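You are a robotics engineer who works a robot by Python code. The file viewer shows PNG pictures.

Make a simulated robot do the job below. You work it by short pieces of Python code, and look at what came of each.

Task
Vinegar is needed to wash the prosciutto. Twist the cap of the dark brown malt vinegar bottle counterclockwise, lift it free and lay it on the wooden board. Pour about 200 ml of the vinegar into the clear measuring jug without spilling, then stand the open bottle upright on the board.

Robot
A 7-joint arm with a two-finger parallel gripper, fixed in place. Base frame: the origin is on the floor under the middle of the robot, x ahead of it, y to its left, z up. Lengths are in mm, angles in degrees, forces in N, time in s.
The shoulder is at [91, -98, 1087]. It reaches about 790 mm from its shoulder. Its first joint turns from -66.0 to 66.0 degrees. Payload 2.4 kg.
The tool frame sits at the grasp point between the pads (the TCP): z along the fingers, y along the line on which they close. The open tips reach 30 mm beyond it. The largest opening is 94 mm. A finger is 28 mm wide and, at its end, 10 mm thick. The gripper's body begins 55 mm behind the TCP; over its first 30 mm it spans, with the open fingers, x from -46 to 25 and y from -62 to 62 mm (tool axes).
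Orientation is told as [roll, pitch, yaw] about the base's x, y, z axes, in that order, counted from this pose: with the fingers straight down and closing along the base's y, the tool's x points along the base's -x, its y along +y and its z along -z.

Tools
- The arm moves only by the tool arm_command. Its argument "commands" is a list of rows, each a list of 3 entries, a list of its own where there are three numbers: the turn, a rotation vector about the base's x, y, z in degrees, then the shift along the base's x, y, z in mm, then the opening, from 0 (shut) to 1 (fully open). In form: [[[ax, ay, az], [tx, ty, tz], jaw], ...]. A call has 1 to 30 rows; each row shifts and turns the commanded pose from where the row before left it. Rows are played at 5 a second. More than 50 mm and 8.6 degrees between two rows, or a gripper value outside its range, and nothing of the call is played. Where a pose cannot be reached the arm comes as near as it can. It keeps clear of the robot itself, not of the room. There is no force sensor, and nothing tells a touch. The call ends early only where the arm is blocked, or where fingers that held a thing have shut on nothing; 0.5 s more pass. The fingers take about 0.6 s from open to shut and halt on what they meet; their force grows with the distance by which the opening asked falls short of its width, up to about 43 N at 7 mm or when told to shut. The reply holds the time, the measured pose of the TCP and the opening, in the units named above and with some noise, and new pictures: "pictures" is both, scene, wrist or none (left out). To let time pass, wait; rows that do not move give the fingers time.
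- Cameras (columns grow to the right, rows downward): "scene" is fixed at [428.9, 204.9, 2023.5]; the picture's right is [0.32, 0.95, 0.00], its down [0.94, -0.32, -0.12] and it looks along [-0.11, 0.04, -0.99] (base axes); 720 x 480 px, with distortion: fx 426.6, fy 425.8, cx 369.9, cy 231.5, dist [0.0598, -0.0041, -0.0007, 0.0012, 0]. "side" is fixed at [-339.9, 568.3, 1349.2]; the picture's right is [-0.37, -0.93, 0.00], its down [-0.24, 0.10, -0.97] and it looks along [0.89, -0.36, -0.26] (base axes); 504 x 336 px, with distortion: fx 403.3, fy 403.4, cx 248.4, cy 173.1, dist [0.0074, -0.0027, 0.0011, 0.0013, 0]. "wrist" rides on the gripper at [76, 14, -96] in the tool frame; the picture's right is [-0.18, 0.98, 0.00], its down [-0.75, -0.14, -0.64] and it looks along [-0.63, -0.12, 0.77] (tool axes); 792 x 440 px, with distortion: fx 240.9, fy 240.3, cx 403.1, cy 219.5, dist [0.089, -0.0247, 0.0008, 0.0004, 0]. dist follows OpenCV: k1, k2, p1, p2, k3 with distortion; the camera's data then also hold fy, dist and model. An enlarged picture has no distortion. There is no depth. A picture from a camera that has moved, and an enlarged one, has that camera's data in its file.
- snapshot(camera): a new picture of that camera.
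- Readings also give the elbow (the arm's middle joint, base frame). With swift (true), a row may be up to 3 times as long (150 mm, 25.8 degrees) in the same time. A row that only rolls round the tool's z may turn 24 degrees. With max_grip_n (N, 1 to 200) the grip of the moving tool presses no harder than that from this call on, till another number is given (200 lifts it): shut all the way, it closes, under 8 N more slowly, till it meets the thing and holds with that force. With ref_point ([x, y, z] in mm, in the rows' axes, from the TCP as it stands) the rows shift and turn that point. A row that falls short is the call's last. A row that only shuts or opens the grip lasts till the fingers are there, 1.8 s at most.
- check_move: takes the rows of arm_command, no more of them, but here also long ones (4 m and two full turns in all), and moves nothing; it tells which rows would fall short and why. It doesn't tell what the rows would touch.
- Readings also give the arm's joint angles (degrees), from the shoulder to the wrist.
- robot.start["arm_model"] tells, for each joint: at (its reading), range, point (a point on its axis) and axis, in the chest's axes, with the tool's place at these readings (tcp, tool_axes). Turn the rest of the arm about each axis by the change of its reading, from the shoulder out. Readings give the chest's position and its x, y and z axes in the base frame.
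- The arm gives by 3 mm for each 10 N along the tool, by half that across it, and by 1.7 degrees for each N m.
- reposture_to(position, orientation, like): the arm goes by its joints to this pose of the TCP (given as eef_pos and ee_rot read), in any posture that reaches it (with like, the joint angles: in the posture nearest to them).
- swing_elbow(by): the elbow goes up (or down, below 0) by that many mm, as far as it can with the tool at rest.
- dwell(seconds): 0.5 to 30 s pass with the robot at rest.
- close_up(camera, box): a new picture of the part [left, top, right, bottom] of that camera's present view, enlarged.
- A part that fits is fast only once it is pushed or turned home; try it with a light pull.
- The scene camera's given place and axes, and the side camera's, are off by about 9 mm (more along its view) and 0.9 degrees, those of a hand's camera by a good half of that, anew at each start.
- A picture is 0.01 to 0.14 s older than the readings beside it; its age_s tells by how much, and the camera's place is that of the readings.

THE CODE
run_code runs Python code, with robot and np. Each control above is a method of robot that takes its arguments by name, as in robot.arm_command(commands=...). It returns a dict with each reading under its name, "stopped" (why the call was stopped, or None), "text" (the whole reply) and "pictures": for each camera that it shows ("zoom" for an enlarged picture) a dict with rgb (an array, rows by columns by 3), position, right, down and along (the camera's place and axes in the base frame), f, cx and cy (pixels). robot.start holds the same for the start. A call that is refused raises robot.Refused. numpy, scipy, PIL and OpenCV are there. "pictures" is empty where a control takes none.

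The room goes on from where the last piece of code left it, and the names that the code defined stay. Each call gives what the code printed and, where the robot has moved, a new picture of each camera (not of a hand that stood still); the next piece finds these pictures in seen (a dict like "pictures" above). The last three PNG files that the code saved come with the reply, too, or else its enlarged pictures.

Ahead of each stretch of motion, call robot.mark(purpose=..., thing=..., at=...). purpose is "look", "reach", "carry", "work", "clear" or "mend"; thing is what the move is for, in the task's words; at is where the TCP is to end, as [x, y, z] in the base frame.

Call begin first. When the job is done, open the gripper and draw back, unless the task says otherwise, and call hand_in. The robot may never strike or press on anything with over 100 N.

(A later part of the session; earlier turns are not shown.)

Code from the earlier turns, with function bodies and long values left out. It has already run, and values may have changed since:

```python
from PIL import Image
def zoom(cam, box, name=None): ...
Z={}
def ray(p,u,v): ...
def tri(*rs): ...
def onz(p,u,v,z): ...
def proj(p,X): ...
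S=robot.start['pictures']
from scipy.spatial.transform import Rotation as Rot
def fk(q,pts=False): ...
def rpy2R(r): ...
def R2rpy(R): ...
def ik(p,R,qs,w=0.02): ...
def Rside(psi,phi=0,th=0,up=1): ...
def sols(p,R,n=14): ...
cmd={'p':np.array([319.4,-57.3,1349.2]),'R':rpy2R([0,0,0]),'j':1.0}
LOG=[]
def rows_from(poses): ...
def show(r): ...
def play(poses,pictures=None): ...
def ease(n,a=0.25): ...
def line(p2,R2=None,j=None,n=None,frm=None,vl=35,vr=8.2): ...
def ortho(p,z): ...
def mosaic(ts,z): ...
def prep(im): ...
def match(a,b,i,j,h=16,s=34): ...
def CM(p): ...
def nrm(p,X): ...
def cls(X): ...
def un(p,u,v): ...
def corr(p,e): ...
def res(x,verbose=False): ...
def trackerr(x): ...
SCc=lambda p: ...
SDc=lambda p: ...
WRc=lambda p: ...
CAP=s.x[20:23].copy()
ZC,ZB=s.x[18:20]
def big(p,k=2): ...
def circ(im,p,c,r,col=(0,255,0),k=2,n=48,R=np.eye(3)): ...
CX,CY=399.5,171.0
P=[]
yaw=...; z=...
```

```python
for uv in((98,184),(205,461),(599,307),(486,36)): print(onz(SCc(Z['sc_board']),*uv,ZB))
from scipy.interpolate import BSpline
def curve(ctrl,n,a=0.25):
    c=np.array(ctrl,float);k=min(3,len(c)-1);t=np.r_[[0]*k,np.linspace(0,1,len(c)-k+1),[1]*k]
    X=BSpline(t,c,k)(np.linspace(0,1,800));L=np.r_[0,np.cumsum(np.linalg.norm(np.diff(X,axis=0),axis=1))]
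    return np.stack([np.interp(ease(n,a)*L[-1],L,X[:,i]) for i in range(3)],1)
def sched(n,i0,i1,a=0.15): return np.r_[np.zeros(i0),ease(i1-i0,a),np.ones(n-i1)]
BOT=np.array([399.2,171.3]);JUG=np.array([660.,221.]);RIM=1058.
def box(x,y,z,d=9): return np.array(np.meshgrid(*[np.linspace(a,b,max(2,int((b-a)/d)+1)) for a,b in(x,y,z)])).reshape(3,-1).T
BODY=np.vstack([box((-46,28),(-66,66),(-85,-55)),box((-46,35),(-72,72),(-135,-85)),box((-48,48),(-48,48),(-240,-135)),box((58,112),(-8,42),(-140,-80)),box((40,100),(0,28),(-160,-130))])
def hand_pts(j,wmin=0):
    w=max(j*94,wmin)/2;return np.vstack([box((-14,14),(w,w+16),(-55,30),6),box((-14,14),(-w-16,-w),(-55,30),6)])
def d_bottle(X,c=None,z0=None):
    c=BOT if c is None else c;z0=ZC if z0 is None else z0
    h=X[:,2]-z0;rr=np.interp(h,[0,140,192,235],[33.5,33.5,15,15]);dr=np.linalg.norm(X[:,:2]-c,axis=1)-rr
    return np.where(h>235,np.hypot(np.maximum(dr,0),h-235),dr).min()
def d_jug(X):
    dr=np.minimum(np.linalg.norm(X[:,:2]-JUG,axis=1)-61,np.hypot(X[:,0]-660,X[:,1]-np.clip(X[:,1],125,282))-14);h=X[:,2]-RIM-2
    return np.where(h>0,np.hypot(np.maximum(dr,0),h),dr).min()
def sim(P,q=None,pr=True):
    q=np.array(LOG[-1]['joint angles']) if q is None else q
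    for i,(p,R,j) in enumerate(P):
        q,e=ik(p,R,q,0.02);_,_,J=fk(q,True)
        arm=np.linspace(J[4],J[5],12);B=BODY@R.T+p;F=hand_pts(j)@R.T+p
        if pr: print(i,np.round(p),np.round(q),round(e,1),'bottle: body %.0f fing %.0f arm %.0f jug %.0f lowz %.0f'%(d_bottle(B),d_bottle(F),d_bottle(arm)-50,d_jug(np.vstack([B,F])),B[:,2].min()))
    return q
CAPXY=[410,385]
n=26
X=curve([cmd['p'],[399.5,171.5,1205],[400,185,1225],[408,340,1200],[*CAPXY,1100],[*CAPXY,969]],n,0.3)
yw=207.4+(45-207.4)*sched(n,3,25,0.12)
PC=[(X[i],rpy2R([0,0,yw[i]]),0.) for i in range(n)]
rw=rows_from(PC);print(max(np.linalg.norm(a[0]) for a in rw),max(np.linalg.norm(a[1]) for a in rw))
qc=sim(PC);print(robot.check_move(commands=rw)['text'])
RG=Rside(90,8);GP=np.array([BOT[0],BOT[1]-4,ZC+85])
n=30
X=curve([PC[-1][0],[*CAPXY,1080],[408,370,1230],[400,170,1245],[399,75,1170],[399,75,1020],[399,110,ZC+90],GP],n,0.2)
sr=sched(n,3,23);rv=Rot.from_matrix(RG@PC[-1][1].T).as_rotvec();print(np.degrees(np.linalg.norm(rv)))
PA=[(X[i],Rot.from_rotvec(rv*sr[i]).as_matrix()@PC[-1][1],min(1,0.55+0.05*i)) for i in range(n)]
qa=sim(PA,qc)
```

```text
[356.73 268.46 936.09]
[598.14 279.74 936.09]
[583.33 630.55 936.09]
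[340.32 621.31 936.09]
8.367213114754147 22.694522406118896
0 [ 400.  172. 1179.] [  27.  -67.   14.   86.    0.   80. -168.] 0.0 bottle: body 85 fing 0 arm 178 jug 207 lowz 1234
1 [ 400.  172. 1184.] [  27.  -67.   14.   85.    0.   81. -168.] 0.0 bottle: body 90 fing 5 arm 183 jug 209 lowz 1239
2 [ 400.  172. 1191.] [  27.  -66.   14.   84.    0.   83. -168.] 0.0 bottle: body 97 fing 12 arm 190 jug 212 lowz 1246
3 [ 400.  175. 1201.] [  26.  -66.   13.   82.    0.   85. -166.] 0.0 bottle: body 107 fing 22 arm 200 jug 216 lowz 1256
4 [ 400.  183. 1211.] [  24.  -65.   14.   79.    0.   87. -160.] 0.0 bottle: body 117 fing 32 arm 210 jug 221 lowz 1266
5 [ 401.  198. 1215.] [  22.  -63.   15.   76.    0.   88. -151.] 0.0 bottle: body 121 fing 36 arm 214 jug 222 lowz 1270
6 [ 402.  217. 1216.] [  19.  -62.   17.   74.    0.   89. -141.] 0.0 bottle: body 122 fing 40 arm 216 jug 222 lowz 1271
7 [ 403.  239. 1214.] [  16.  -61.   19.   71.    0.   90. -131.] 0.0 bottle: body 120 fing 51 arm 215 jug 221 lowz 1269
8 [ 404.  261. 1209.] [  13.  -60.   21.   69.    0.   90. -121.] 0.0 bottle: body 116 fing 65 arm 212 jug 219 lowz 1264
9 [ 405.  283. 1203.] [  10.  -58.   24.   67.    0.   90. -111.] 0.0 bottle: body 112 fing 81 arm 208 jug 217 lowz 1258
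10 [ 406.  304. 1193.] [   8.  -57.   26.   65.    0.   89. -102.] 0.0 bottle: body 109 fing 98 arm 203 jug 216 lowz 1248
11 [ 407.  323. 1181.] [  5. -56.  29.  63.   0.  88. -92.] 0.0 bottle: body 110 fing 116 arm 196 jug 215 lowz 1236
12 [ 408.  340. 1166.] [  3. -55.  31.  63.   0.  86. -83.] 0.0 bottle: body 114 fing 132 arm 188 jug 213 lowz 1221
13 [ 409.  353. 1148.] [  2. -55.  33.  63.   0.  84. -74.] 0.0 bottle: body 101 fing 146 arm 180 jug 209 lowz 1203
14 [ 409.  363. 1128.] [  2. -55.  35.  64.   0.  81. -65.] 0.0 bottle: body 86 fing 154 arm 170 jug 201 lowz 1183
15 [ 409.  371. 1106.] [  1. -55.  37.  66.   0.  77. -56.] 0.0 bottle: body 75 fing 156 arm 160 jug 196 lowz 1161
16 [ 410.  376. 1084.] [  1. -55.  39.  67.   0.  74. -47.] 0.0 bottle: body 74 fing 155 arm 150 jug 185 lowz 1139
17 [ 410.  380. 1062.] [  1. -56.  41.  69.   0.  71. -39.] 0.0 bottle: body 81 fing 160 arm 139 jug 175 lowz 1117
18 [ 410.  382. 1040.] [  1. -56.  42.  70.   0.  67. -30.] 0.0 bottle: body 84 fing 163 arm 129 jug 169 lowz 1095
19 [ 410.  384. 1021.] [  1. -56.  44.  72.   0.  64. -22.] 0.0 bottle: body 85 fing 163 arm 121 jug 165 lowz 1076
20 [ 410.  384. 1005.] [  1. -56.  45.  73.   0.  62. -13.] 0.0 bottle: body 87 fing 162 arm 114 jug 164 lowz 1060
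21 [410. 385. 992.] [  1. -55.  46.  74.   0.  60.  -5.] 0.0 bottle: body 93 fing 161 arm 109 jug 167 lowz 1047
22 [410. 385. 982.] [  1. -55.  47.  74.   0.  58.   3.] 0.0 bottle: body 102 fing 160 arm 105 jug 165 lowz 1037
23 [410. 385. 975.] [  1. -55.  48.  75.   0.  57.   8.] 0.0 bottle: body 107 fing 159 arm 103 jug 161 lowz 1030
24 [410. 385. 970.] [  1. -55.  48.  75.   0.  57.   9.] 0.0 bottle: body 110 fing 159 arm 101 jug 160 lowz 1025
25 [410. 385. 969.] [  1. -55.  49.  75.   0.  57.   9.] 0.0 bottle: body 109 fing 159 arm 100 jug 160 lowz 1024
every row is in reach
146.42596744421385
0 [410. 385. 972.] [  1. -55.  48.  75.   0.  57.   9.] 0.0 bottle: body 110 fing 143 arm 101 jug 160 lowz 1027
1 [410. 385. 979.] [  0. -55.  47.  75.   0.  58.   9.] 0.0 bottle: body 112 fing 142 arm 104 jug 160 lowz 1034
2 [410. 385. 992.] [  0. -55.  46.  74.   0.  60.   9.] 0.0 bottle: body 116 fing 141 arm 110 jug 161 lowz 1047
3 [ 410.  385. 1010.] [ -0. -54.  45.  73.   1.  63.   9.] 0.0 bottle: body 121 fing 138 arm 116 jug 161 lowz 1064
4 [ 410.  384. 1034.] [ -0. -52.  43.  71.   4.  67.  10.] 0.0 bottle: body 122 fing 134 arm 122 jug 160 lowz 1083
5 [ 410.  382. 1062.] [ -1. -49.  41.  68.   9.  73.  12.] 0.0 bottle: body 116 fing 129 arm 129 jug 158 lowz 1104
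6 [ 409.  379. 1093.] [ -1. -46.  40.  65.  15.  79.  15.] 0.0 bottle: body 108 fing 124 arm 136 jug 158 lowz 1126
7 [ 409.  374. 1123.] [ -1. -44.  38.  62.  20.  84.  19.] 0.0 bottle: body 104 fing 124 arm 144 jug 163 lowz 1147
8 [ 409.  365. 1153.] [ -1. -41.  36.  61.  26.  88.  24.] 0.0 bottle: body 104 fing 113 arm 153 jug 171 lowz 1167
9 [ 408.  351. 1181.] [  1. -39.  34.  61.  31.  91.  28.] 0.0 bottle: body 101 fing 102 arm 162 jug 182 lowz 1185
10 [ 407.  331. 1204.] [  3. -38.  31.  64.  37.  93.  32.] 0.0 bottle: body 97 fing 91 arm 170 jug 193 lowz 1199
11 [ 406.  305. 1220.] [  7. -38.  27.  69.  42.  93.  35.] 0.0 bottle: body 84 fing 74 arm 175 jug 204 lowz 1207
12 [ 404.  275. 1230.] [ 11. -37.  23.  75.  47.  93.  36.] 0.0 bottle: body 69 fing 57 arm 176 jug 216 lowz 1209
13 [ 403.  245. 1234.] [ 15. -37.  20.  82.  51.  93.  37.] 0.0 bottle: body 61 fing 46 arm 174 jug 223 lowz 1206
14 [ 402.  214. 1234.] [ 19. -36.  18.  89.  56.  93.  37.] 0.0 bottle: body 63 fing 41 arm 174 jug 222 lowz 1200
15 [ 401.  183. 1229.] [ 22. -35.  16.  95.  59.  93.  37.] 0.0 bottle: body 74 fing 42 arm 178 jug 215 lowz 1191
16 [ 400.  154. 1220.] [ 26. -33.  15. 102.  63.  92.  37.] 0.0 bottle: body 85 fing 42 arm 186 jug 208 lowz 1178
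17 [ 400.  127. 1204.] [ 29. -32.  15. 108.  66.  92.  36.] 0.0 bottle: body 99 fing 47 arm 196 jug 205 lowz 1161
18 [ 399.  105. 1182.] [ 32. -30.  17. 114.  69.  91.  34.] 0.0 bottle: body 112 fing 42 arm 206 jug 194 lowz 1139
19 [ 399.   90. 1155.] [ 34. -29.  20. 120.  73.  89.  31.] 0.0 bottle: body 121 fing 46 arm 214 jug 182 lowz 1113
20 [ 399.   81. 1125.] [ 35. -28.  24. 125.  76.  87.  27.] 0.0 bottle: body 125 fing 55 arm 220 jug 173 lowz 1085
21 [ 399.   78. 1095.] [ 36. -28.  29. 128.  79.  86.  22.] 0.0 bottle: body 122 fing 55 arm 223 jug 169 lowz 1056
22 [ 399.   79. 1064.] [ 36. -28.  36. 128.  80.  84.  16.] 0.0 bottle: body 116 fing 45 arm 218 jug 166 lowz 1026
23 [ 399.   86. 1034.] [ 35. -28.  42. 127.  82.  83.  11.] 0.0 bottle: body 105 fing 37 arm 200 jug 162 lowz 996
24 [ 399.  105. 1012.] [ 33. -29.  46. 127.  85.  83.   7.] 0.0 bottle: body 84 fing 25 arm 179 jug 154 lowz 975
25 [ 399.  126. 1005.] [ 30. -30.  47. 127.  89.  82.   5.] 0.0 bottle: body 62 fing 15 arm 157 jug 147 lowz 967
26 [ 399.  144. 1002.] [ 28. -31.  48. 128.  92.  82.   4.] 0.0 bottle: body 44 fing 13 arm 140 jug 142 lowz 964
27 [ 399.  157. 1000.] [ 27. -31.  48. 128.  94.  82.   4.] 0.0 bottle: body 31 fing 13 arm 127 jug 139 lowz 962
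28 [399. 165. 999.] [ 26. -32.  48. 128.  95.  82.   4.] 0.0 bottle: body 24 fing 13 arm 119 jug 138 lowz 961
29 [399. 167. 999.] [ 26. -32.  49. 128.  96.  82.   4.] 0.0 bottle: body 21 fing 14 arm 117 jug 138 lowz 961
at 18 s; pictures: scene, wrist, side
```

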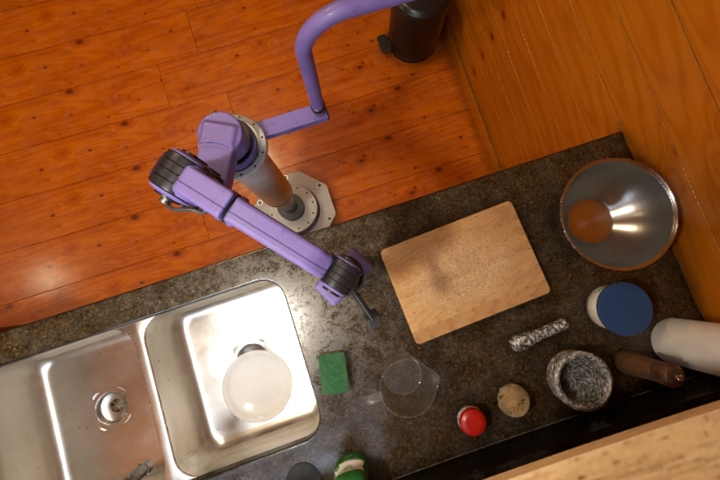

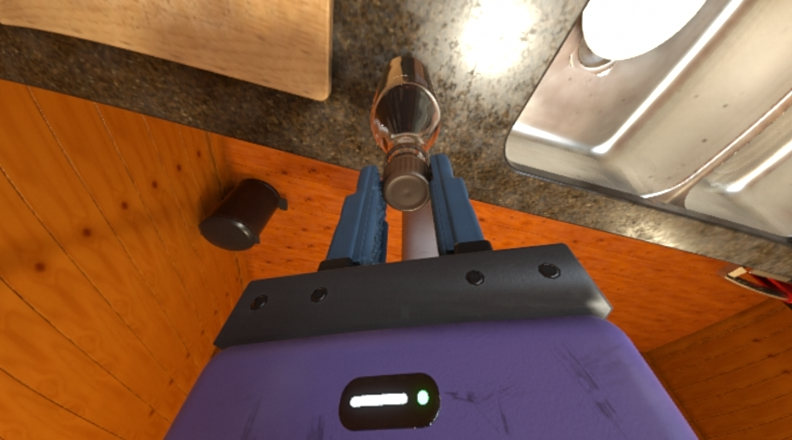

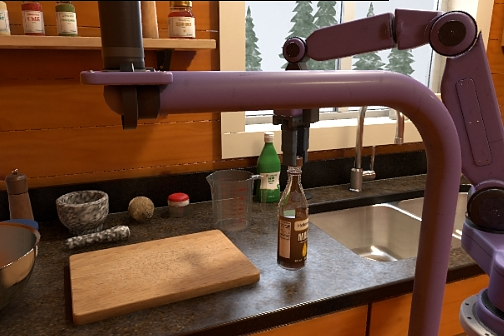

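```python
n=27
X=curve([cmd['p'],[399.5,171.5,1205],[400,185,1225],[408,340,1200],[*CAPXY,1100],[*CAPXY,969]],n,0.3)
yw=207.4+(45-207.4)*sched(n,3,25,0.12)
PC=[(X[i],rpy2R([0,0,yw[i]]),0.) for i in range(n)]
robot.mark(purpose='carry',thing='cap of the malt vinegar bottle',at=[*CAPXY,969])
r=play(PC)
uv=proj(SDc(S['side']),[*CAPXY,945])[0];print(uv)
Z['c_sd']=zoom('side',[int(uv[0]-42),int(uv[1]-30),int(uv[0]+42),int(uv[1]+26)]);Image.fromarray(big(Z['c_sd'])).save('a.png')
Z['o_up']=zoom('side',[262,157,324,213]);Image.fromarray(big(Z['o_up'])).save('b.png')
Z['c_wr']=zoom('wrist',[330,110,530,240],'c.png')
```

```text
t 23.2 pos [410.1, 386.2, 970.3] rot [0.0, -0.2, 44.9] w 30.4 q [3.2, -58.1, 49.4, 73.0, 0.0, 57.3, 10.0] stopped None | cmd [410. 385. 969.] [ 0.  0. 45.]
[197.53 266.3 ]
at 23 s; pictures: scene, wrist, side, a.png, b.png, c.png
```

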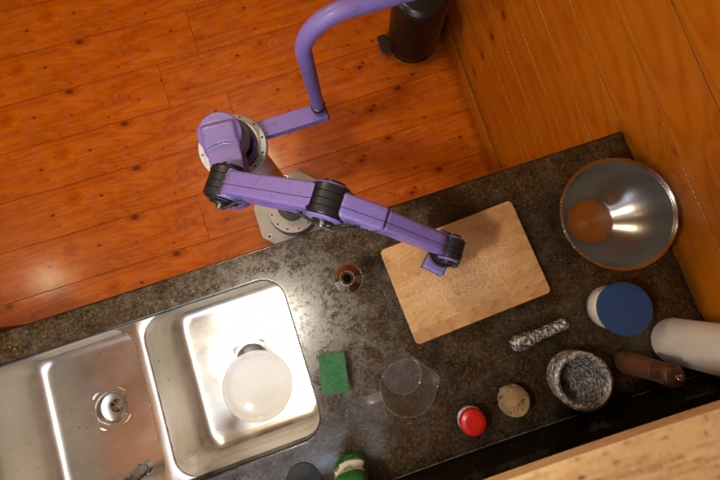

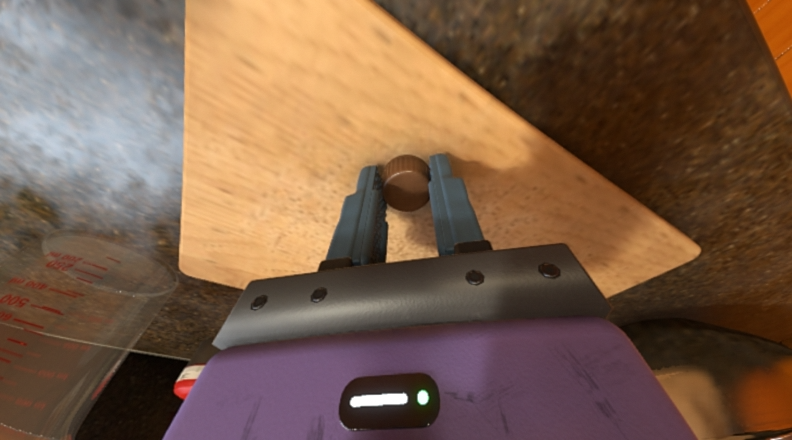

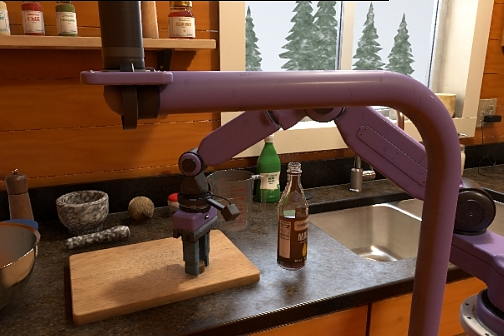

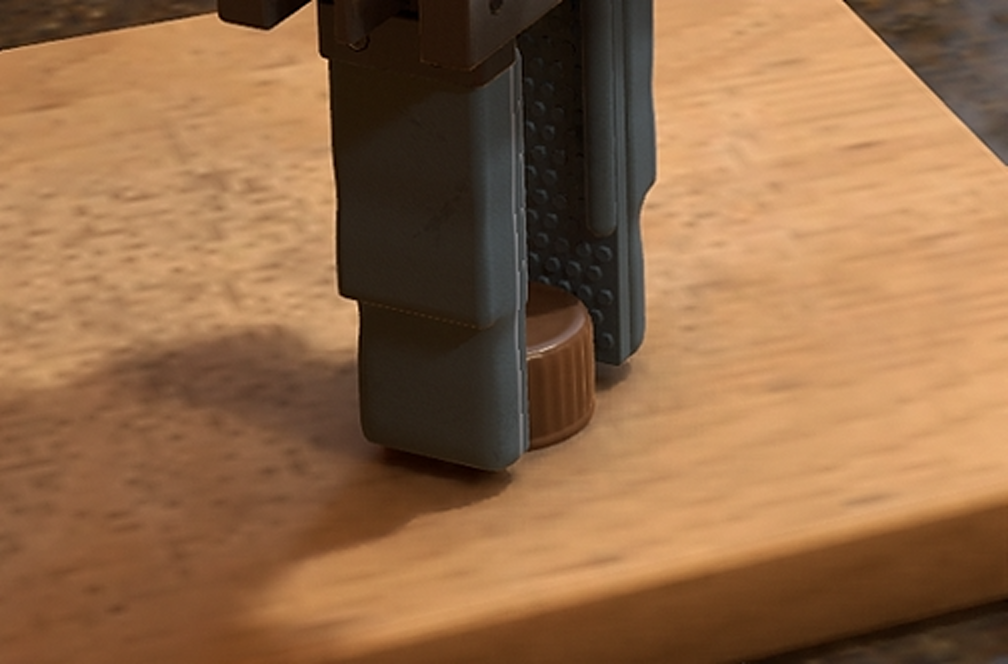

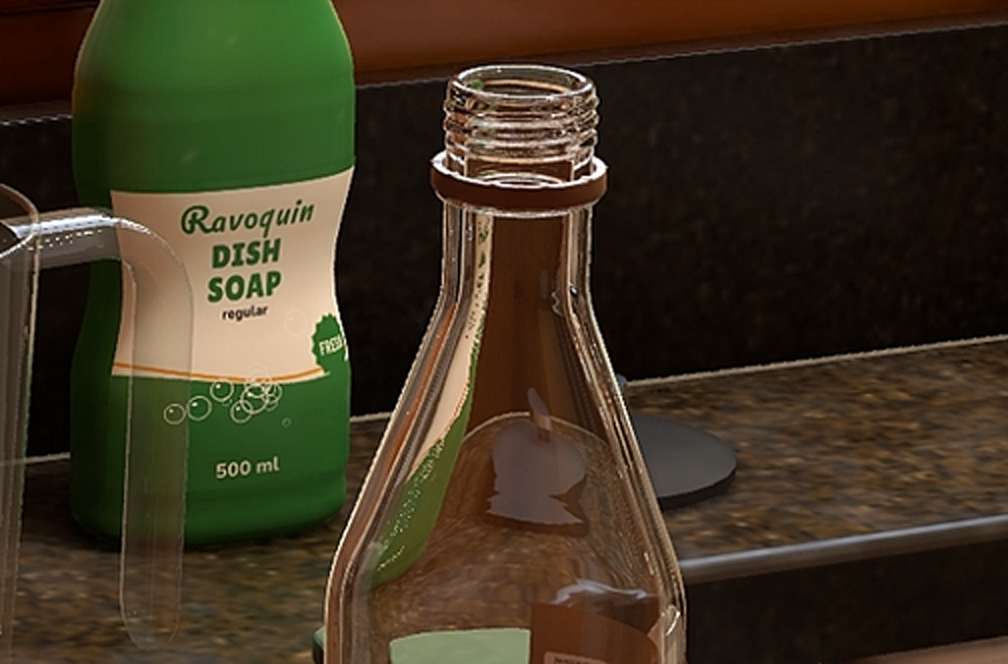

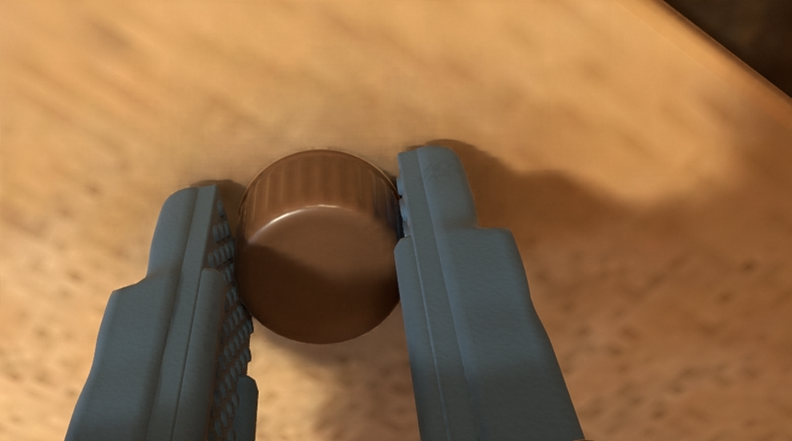

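```python
Z['o_sc']=zoom('scene',[288,238,408,318])
print(tri(ray(SCc(Z['o_sc']),348,243),ray(SDc(Z['o_up']),522/2,82/2)))
def sil(p,uL,uR,v):
    out=[]
    for u in(uL,uR):
        o,d=ray(p,u/2,v/2);t=((BOT-o[:2])@d[:2])/(d[:2]@d[:2]);out.append(o+t*d)
    return round((out[0][2]+out[1][2])/2-ZC,1),round(np.linalg.norm(out[0][:2]-out[1][:2])/2,1),(out[0][:2]+out[1][:2])/2
for a in((449,596,85),(443,592,230),(442,591,285),(432,598,320),(397,626,400),(358,660,500),(336,679,560),(326,686,610),(324,686,650)): print(sil(SDc(Z['o_up']),*a))
p=WRc(Z['wr_b']);im=big(p)
for h,c in((90,(0,255,0)),(100,(0,255,255)),(110,(255,0,255))): circ(im,p,[*CAP[:2],ZC+h],30.5,c)
circ(im,p,[*CAP[:2],ZC+124],33.3,(255,255,0))
Image.fromarray(im[100:800,350:1250]).save('a.png')
p=SDc(Z['b_mid']);im=big(p)
for h,c in((90,(0,255,0)),(100,(0,255,255)),(110,(255,0,255))): circ(im,p,[*CAP[:2],ZC+h],30.5,c)
circ(im,p,[*CAP[:2],ZC+124],33.3,(255,255,0))
p=SCc(Z['o_sc']);im2=big(p);circ(im2,p,[*BOT,1147],13.5);circ(im2,p,[*BOT,1147],10.5,(255,0,255));circ(im2,p,[*BOT,1045],33.2)
Image.fromarray(np.hstack([im[:,250:800],im2[150:814,400:1000]])).save('b.png')
p=SDc(Z['sd_j']);im=big(p);circ(im,p,[*JUG,RIM],60);circ(im,p,[*JUG,ZC+1],48.5)
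p=SCc(Z['sc_j']);im2=big(p,1);circ(im2,p,[*JUG,RIM],60,k=1);circ(im2,p,[*JUG,ZC+1],48.5,k=1)
p=WRc(Z['t3_jug']);im3=big(p,1);circ(im3,p,[*JUG,RIM],60,k=1);circ(im3,p,[*JUG,ZC+1],48.5,k=1)
o=np.zeros((664+482,1512,3),np.uint8);o[:664,:1008]=im;o[664:,:720]=im2;o[664:664+im3.shape[0],720:]=im3
Image.fromarray(o).save('c.png')
```

```text
(array([ 399.37,  171.23, 1146.37]), [0.1, 0.1])
(np.float64(231.9), np.float64(13.0), array([399.06, 171.46]))
(np.float64(205.1), np.float64(13.3), array([399.08, 171.52]))
(np.float64(194.8), np.float64(13.3), array([399.01, 171.4 ]))
(np.float64(188.3), np.float64(14.9), array([399.  , 171.49]))
(np.float64(173.2), np.float64(20.6), array([398.88, 171.78]))
(np.float64(154.3), np.float64(27.3), array([398.5 , 171.89]))
(np.float64(142.8), np.float64(31.1), array([398.24, 171.97]))
(np.float64(133.2), np.float64(32.7), array([398.13, 172.03]))
(np.float64(125.4), np.float64(33.0), array([398.09, 172.  ]))
at 23 s; pictures: a.png, b.png, c.png
```

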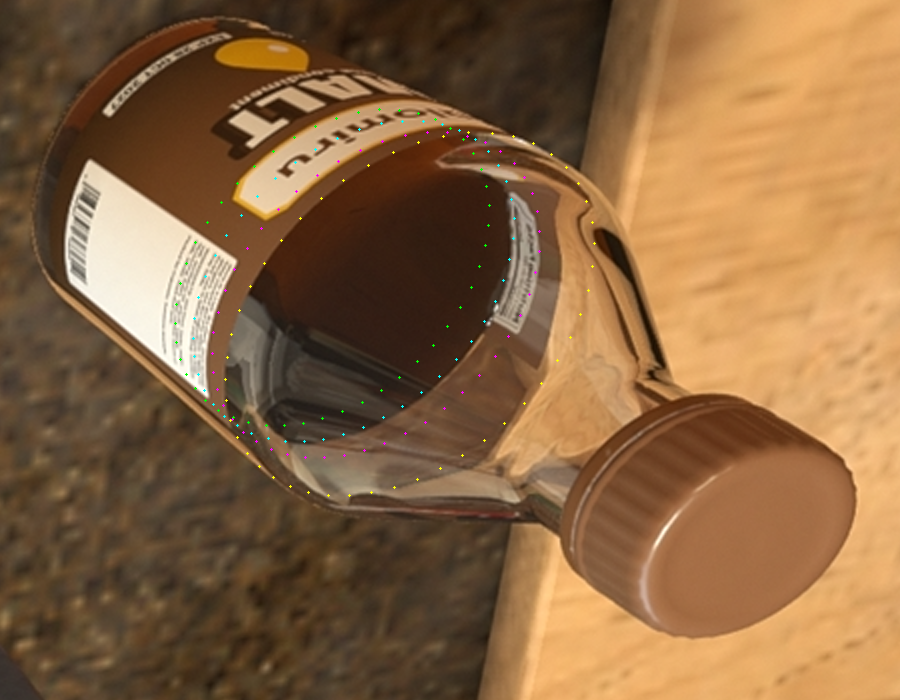

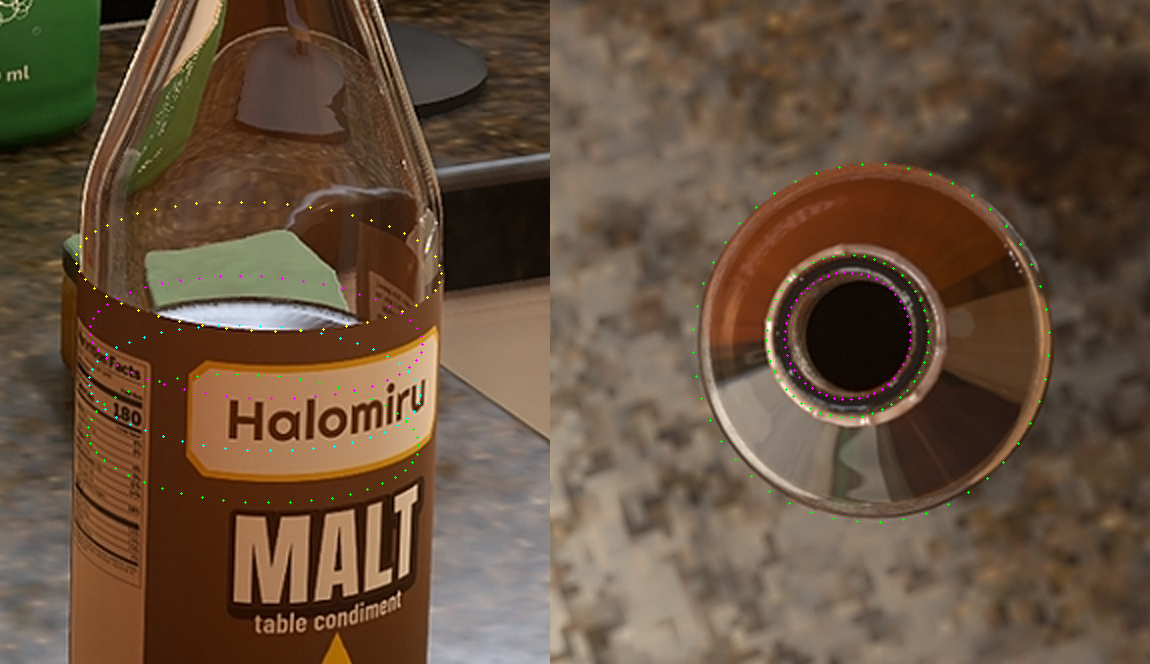

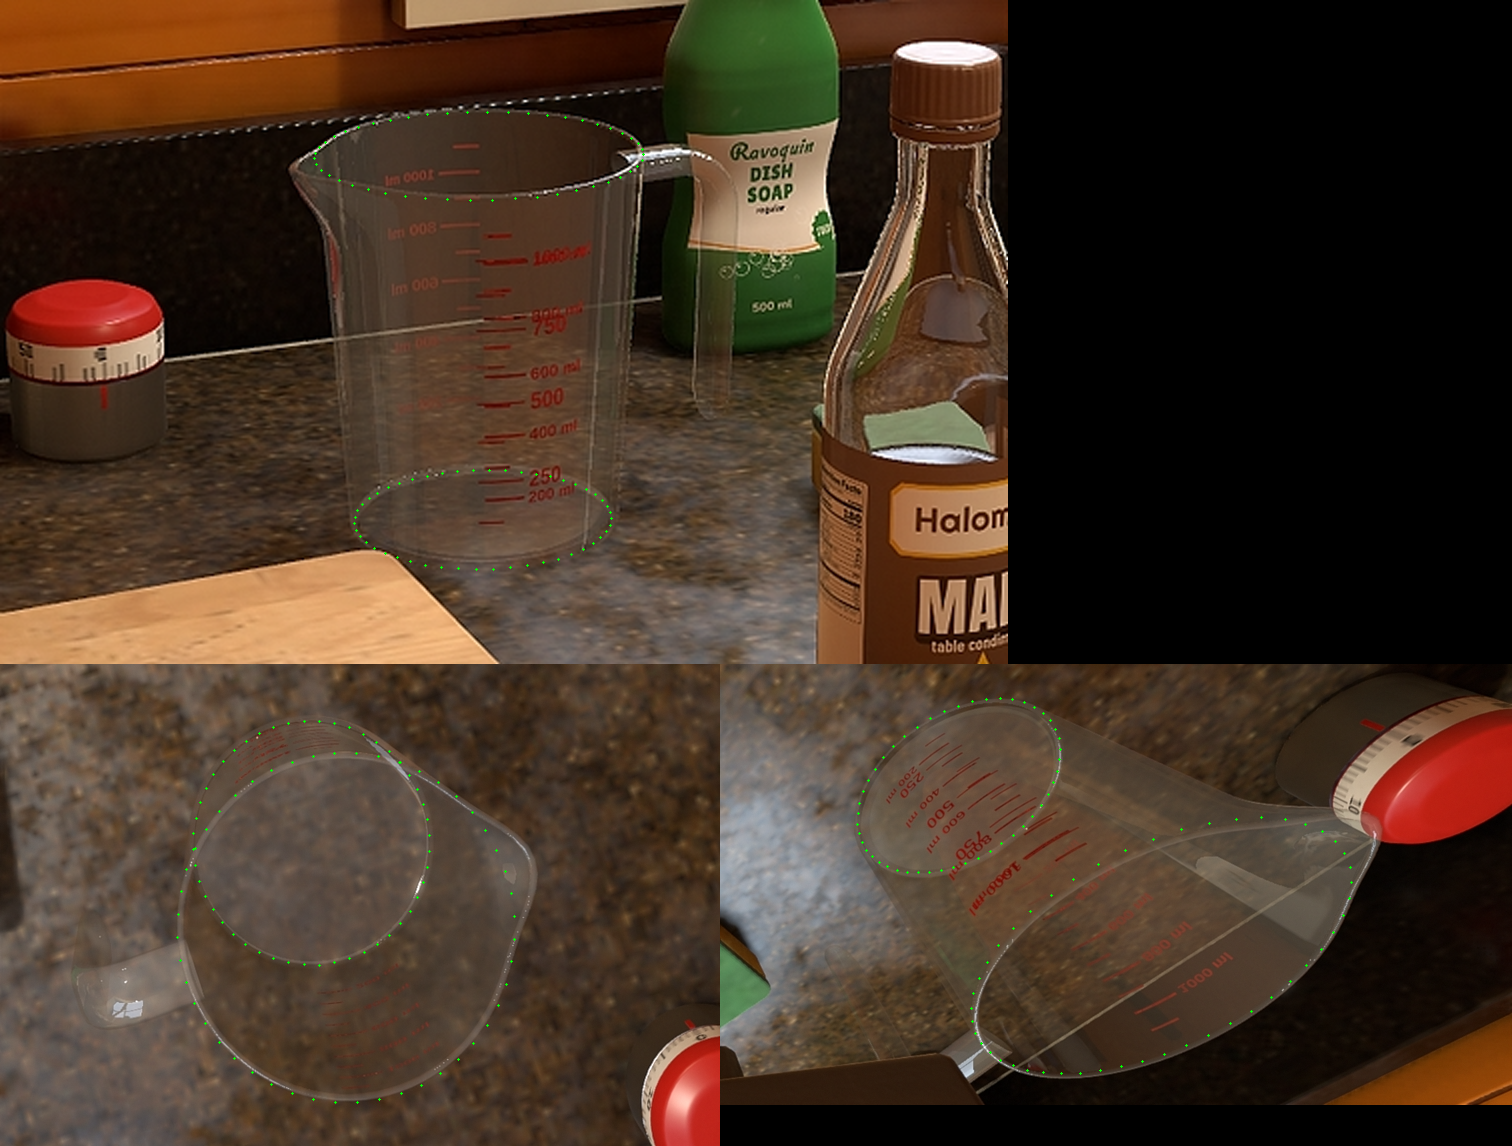

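```python
BOT=np.array([398.8,171.5]);RIM=1059.;ZLIP=1146.4
def volmodel(wall=2.5,hb=6.):
    h=np.arange(hb,232.4,0.25)+.125
    r=np.interp(h,[0,125,133,143,154,173,188,195,233],[33,33,32.7,31.1,27.4,20.6,14.9,13.2,13.1])-wall
    def V(th,head=0.):
        t=np.radians(th);zl=232.4*np.cos(t)-r[-1]*np.sin(t)+head
        u=np.clip((h*np.cos(t)-zl)/np.sin(t)/r,-1,1)
        return float(np.sum(r*r*(np.arccos(u)-u*np.sqrt(1-u*u)))*.25/1000)
    return V,float(np.sum((np.pi*r*r)[h<104])*.25/1000),float(np.sum(np.pi*r*r)*.25/1000)
for wall in(1.5,2.5,3.):
    V,V0,Vf=volmodel(wall);print(wall,round(V0),round(Vf),[(t,round(V0-V(t)),round(V0-V(t,2))) for t in(76,80,82,84,86,88,89,90,91,92,93,94)])
RG=Rside(90,8);GP=np.array([BOT[0],BOT[1]-3,1000.])
n=33
X=curve([cmd['p'],[*CAPXY,1080],[408,370,1225],[400,170,1240],[399,75,1170],[399,75,1020],[399,110,1004],GP],n,0.2)
sr=sched(n,3,25);rv=Rot.from_matrix(RG@cmd['R'].T).as_rotvec()
PA=[(X[i],Rot.from_rotvec(rv*sr[i]).as_matrix()@cmd['R'],float(np.clip(0.55+0.05*(i-2),0.55,1))) for i in range(n)]
rw=rows_from(PA);print(max(np.linalg.norm(a[0]) for a in rw),max(np.linalg.norm(a[1]) for a in rw))
LIPT=RG.T@(np.r_[BOT,ZLIP]-GP)   # mouth centre in the tool frame
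def pourpose(th,mouth,psi=90):
    R=Rside(psi,8,th);return (np.array(mouth,float)-R@LIPT,R,0.)
test=PA[2::3]+[pourpose(0,[420,190,1230]),pourpose(45,[590,221,1170]),pourpose(75,[645,221,1105]),pourpose(95,[645,221,1088]),pourpose(45,[590,221,1170]),pourpose(0,[485,300,1220]),pourpose(0,[485,355,1168])]
print(robot.check_move(commands=rows_from(test))['text'])
_=sim(test)
```

```text
1.5 305 514 [(76, -139, -152), (80, -75, -94), (82, -28, -49), (84, 23, 1), (86, 75, 53), (88, 127, 106), (89, 153, 131), (90, 177, 157), (91, 201, 181), (92, 223, 205), (93, 244, 227), (94, 262, 247)]
2.5 286 478 [(76, -137, -148), (80, -81, -99), (82, -37, -58), (84, 11, -10), (86, 61, 40), (88, 112, 91), (89, 137, 116), (90, 161, 141), (91, 184, 165), (92, 206, 188), (93, 226, 209), (94, 244, 229)]
3.0 277 461 [(76, -135, -146), (80, -84, -100), (82, -42, -61), (84, 5, -15), (86, 55, 34), (88, 105, 84), (89, 129, 109), (90, 153, 133), (91, 176, 157), (92, 197, 179), (93, 217, 201), (94, 235, 220)]
7.818862339254161 27.938146800846777
every row is in reach
0 [410. 385. 988.] [  3. -58.  48.  72.   0.  60.  10.] 0.0 bottle: body 114 fing 143 arm 106 jug 161 lowz 1043
1 [ 410.  383. 1045.] [  2. -53.  44.  67.   8.  71.  12.] 0.0 bottle: body 118 fing 133 arm 120 jug 156 lowz 1090
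2 [ 409.  372. 1128.] [  1. -46.  39.  61.  23.  85.  22.] 0.0 bottle: body 101 fing 122 arm 141 jug 161 lowz 1147
3 [ 407.  332. 1199.] [  6. -42.  32.  64.  38.  92.  33.] 0.0 bottle: body 93 fing 89 arm 165 jug 189 lowz 1193
4 [ 403.  254. 1229.] [ 17. -41.  22.  80.  51.  91.  38.] 0.0 bottle: body 56 fing 46 arm 169 jug 217 lowz 1201
5 [ 401.  171. 1222.] [ 27. -38.  16.  99.  62.  91.  38.] 0.0 bottle: body 75 fing 39 arm 177 jug 207 lowz 1182
6 [ 399.  102. 1177.] [ 36. -34.  18. 115.  71.  89.  34.] 0.0 bottle: body 113 fing 42 arm 207 jug 190 lowz 1134
7 [ 399.   78. 1098.] [ 39. -32.  29. 127.  80.  85.  23.] 0.0 bottle: body 123 fing 56 arm 223 jug 169 lowz 1060
8 [ 399.   96. 1019.] [ 37. -34.  45. 126.  85.  83.   9.] 0.0 bottle: body 93 fing 31 arm 188 jug 158 lowz 981
9 [ 399.  150. 1002.] [ 31. -36.  48. 127.  94.  82.   5.] 0.0 bottle: body 39 fing 13 arm 135 jug 141 lowz 964
10 [ 399.  168. 1000.] [ 29. -37.  48. 127.  97.  81.   5.] 0.0 bottle: body 20 fing 14 arm 116 jug 138 lowz 962
11 [ 420.  187. 1084.] [ 27. -37.  33. 125.  96.  79.  22.] 0.0 bottle: body 11 fing -22 arm 117 jug 136 lowz 1046
12 [ 486.  218. 1066.] [ 20. -30.  46. 104.  91.  83.  76.] 0.0 bottle: body -2 fing 43 arm 105 jug 54 lowz 992
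13 [ 504.  218. 1067.] [ 17. -26.  50.  97.  90.  88. 108.] 0.0 bottle: body 37 fing 66 arm 110 jug 10 lowz 989
14 [ 499.  218. 1101.] [ 17. -25.  46.  99.  91.  90. 130.] 0.0 bottle: body 25 fing 68 arm 112 jug 18 lowz 1024
15 [ 486.  218. 1066.] [ 20. -31.  46. 104.  91.  83.  76.] 0.0 bottle: body -2 fing 43 arm 105 jug 54 lowz 992
16 [ 485.  297. 1074.] [ 16. -38.  43. 105. 104.  72.  31.] 0.0 bottle: body -19 fing 70 arm 34 jug 43 lowz 1036
17 [ 485.  352. 1022.] [ 11. -38.  53.  99. 111.  70.  26.] 0.0 bottle: body 5 fing 109 arm -10 jug 42 lowz 984
at 23 s; pictures: scene, wrist, side
```

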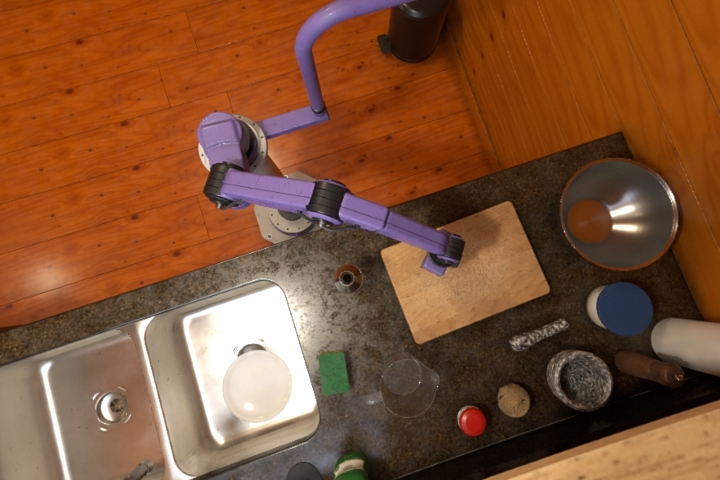

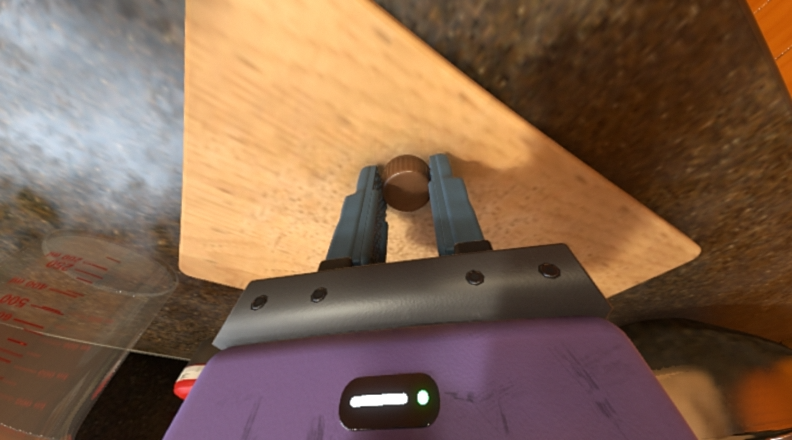

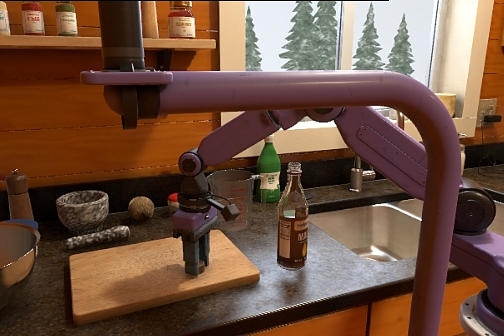

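```python
RG=Rside(90,0);GP=np.array([BOT[0],BOT[1]-3,1002.])
n=30
X=curve([cmd['p'],[*CAPXY,1080],[408,370,1225],[400,170,1240],[399,75,1170],[399,75,1020],[398.8,110,1004],GP],n,0.2)
sr=sched(n,3,24,0.13);rv=Rot.from_matrix(RG@cmd['R'].T).as_rotvec()
PA=[(X[i],Rot.from_rotvec(rv*sr[i]).as_matrix()@cmd['R'],float(np.clip(0.55+0.05*(i-2),0.55,1))) for i in range(n)]
rw=rows_from(PA);mr=max(np.linalg.norm(a[0]) for a in rw);print(mr,max(np.linalg.norm(a[1]) for a in rw))
cl=[(d_bottle(BODY@R.T+p),d_bottle(hand_pts(j)@R.T+p)) for p,R,j in PA];print(np.round(cl).T)
ck=robot.check_move(commands=rw)['text'];print(ck)
assert mr<8.6 and 'every row' in ck and np.min(cl)>12
robot.mark(purpose='clear',thing='cap of the malt vinegar bottle',at=[*CAPXY,969])
play([(cmd['p'],cmd['R'],0.55)])
robot.mark(purpose='reach',thing='malt vinegar bottle',at=GP.tolist())
r=play(PA)
Z['s_sd']=zoom('side',[240,150,380,280],'a.png')
Z['s_sc']=zoom('scene',[230,220,410,340],'b.png')
```

```text
8.121697268647095 30.74346628319248
[[109. 111. 116. 121. 122. 116. 108. 103. 102.  98.  93.  82.  67.  56.
   56.  68.  81.  95. 109. 120. 124. 116. 114. 106.  87.  65.  48.  35.
   27.  24.]
 [143. 143. 143. 141. 137. 132. 128. 128. 117. 105.  90.  71.  52.  38.
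   33.  35.  37.  46.  39.  42.  51.  52.  44.  38.  26.  15.  14.  14.
   14.  14.]]
every row is in reach
t 24.0 pos [409.8, 386.3, 968.0] rot [-0.1, -0.2, 44.9] w 51.6 q [3.1, -58.1, 49.6, 73.0, 0.0, 57.2, 10.0] stopped None | cmd [410. 385. 969.] [ 0.  0. 45.]
code7:18: UserWarning: Gimbal lock detected. Setting third angle to zero since it is not possible to uniquely determine all angles.
  show(r)
t 30.5 pos [397.3, 168.7, 1001.7] rot [-27.6, 89.8, -117.6] w 93.4 q [31.2, -39.3, 54.0, 124.2, 98.2, 89.6, 1.9] stopped None | cmd [ 398.8  168.5 1002. ] [90. 90.  0.]
at 30 s; pictures: scene, wrist, side, a.png, b.png
```

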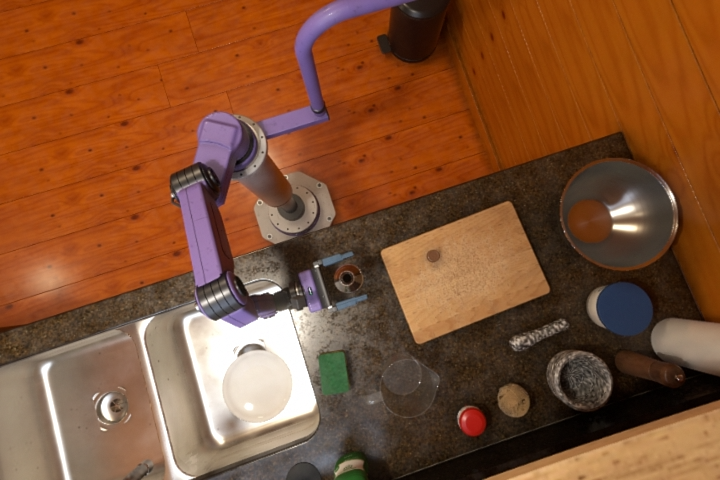

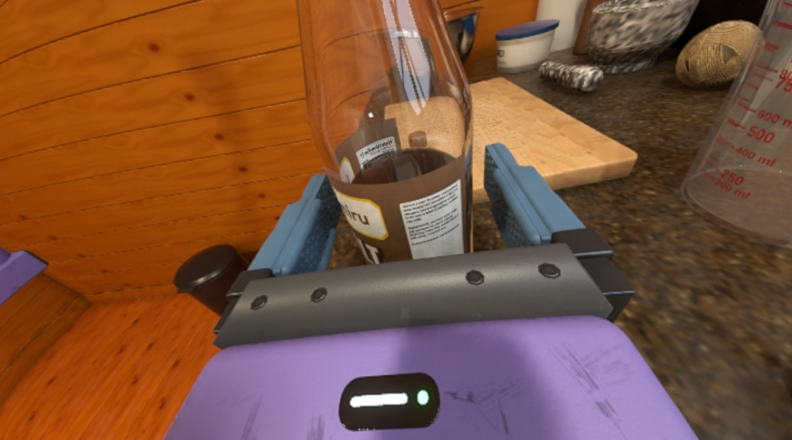

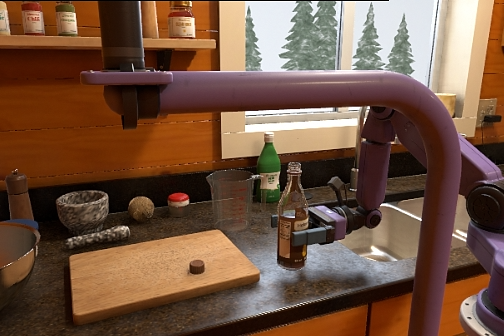

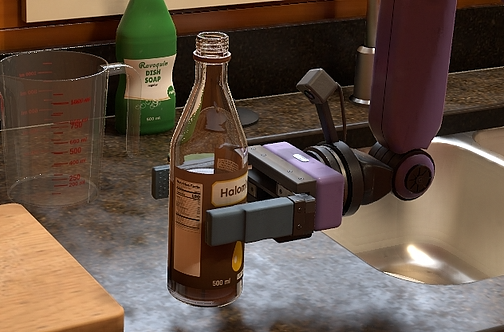

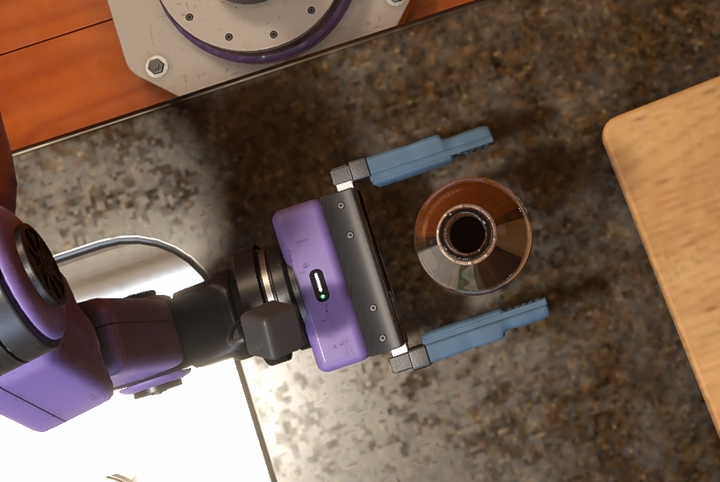

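```python
import warnings;warnings.filterwarnings('ignore')
Z['s_wr']=zoom('wrist',[290,100,510,222]);p=WRc(Z['s_wr']);im=big(p)
for h,c in((100,(0,255,255)),(105,(0,255,0)),(110,(255,0,255))): circ(im,p,[*BOT,ZC+h],30.5,c,n=90)
circ(im,p,[*BOT,ZC+124],33.1,(255,255,0),n=90);Image.fromarray(im).save('a.png')
r=play([(cmd['p']+[1,0,0],cmd['R'],0.8),(cmd['p']+[1,0,0],cmd['R'],0.)])
pg=np.array(r['eef_pos']);Rg=rpy2R(r['ee_rot']);print(np.degrees(Rot.from_matrix(Rg@RG.T).as_rotvec()))
GCMD=cmd['p'].copy()
LIPT=RG.T@(np.r_[BOT,ZLIP]-pg);LIPT[1]=0;print(LIPT)
AXT=Rg.T@[0,0,1.]
def pourpose(th,mouth,psi=90):
    R=Rside(psi,0,th);return (np.array(mouth,float)-R@LIPT,R,0.)
hh=np.arange(1,232.5,2.);rr=np.interp(hh,[0,125,133,143,154,173,188,195,212,213,218,219,233],[33,33,32.7,31.1,27.4,20.6,14.9,13.3,13.3,16,16,14,14])
aa=np.linspace(0,2*np.pi,36,endpoint=False)
BP=np.array([[h-232.4,r_*np.cos(a),r_*np.sin(a)] for h,r_ in zip(hh,rr) for a in aa])+LIPT
def clr(P):
    for p,R,j in P:
        B=BP@R.T+p;H=np.vstack([BODY,hand_pts(j,66)])@R.T+p
        print(np.round(p),'tilt %.1f'%np.degrees(np.arccos(R[2,0])),'mouth',np.round(p+R@LIPT),'bottle-jug %.0f hand-jug %.0f low bottle %.0f hand %.0f'%(d_jug(B),d_jug(H),B[:,2].min(),H[:,2].min()))
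clr([pourpose(t,[643,221,z]) for t,z in((72,1112),(78,1103),(83,1096),(88,1091),(93,1088))])
n=20;pe=pourpose(72,[643,221,1112])
X=curve([cmd['p'],cmd['p']+[0,0,35],[420,195,1064],pe[0]],n,0.3);th=72*sched(n,3,n,0.4)
PB=[(X[i],Rside(90,0,th[i]),0.) for i in range(n)];clr(PB)
Z['s2_sd']=zoom('side',[240,150,380,280],'b.png')
Z['s2_sc']=zoom('scene',[288,238,408,318],'c.png')
```

```text
t 31.7 pos [399.5, 168.2, 1002.9] rot [12.5, 89.9, -77.7] w 69.1 q [31.2, -39.2, 53.9, 124.1, 98.3, 89.5, 1.9] stopped None | cmd [ 399.8  168.5 1002. ] [90. 90.  0.]
[-0.1  -0.02 -0.2 ]
[143.5   0.    3.3]
[ 507.  218. 1068.] tilt 72.0 mouth [ 643.  221. 1112.] bottle-jug 14 hand-jug 20 low bottle 1009 hand 985
[ 503.  218. 1073.] tilt 78.0 mouth [ 643.  221. 1103.] bottle-jug 13 hand-jug 25 low bottle 1023 hand 993
[ 501.  218. 1079.] tilt 83.0 mouth [ 643.  221. 1096.] bottle-jug 12 hand-jug 29 low bottle 1035 hand 1001
[ 500.  218. 1086.] tilt 88.0 mouth [ 643.  221. 1091.] bottle-jug 12 hand-jug 33 low bottle 1050 hand 1012
[ 500.  218. 1096.] tilt 93.0 mouth [ 643.  221. 1088.] bottle-jug 12 hand-jug 36 low bottle 1061 hand 1022
[ 400.  169. 1003.] tilt 0.0 mouth [ 400.  172. 1146.] bottle-jug 171 hand-jug 151 low bottle 915 hand 955
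[ 400.  169. 1006.] tilt 0.0 mouth [ 400.  172. 1149.] bottle-jug 171 hand-jug 151 low bottle 918 hand 958
[ 400.  169. 1010.] tilt 0.0 mouth [ 400.  172. 1154.] bottle-jug 170 hand-jug 151 low bottle 922 hand 962
[ 401.  170. 1016.] tilt 0.5 mouth [ 402.  173. 1160.] bottle-jug 169 hand-jug 150 low bottle 928 hand 968
[ 403.  172. 1024.] tilt 2.1 mouth [ 408.  175. 1167.] bottle-jug 166 hand-jug 147 low bottle 935 hand 974
[ 407.  175. 1032.] tilt 4.7 mouth [ 419.  179. 1175.] bottle-jug 160 hand-jug 143 low bottle 942 hand 980
[ 413.  180. 1040.] tilt 8.3 mouth [ 434.  183. 1182.] bottle-jug 151 hand-jug 136 low bottle 948 hand 984
[ 420.  184. 1046.] tilt 13.0 mouth [ 452.  188. 1186.] bottle-jug 141 hand-jug 128 low bottle 953 hand 985
[ 428.  189. 1051.] tilt 18.7 mouth [ 474.  192. 1187.] bottle-jug 129 hand-jug 120 low bottle 958 hand 985
[ 437.  193. 1056.] tilt 25.4 mouth [ 499.  197. 1185.] bottle-jug 116 hand-jug 111 low bottle 962 hand 983
[ 446.  198. 1059.] tilt 32.5 mouth [ 523.  201. 1180.] bottle-jug 102 hand-jug 102 low bottle 967 hand 981
[ 456.  201. 1061.] tilt 39.5 mouth [ 547.  205. 1172.] bottle-jug 88 hand-jug 93 low bottle 973 hand 980
[ 466.  205. 1063.] tilt 46.6 mouth [ 570.  208. 1162.] bottle-jug 73 hand-jug 82 low bottle 979 hand 980
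[ 476.  209. 1065.] tilt 53.3 mouth [ 591.  212. 1151.] bottle-jug 57 hand-jug 66 low bottle 986 hand 980
[ 485.  212. 1066.] tilt 59.0 mouth [ 608.  215. 1140.] bottle-jug 44 hand-jug 51 low bottle 993 hand 981
[ 493.  214. 1067.] tilt 63.7 mouth [ 621.  217. 1130.] bottle-jug 33 hand-jug 39 low bottle 998 hand 982
[ 499.  216. 1067.] tilt 67.3 mouth [ 631.  219. 1123.] bottle-jug 24 hand-jug 30 low bottle 1003 hand 983
[ 503.  217. 1067.] tilt 69.9 mouth [ 638.  220. 1117.] bottle-jug 19 hand-jug 24 low bottle 1006 hand 984
[ 506.  217. 1068.] tilt 71.5 mouth [ 642.  221. 1113.] bottle-jug 15 hand-jug 21 low bottle 1008 hand 985
[ 507.  218. 1068.] tilt 72.0 mouth [ 643.  221. 1112.] bottle-jug 14 hand-jug 20 low bottle 1009 hand 985
at 32 s; pictures: scene, wrist, side, a.png, b.png, c.png
```

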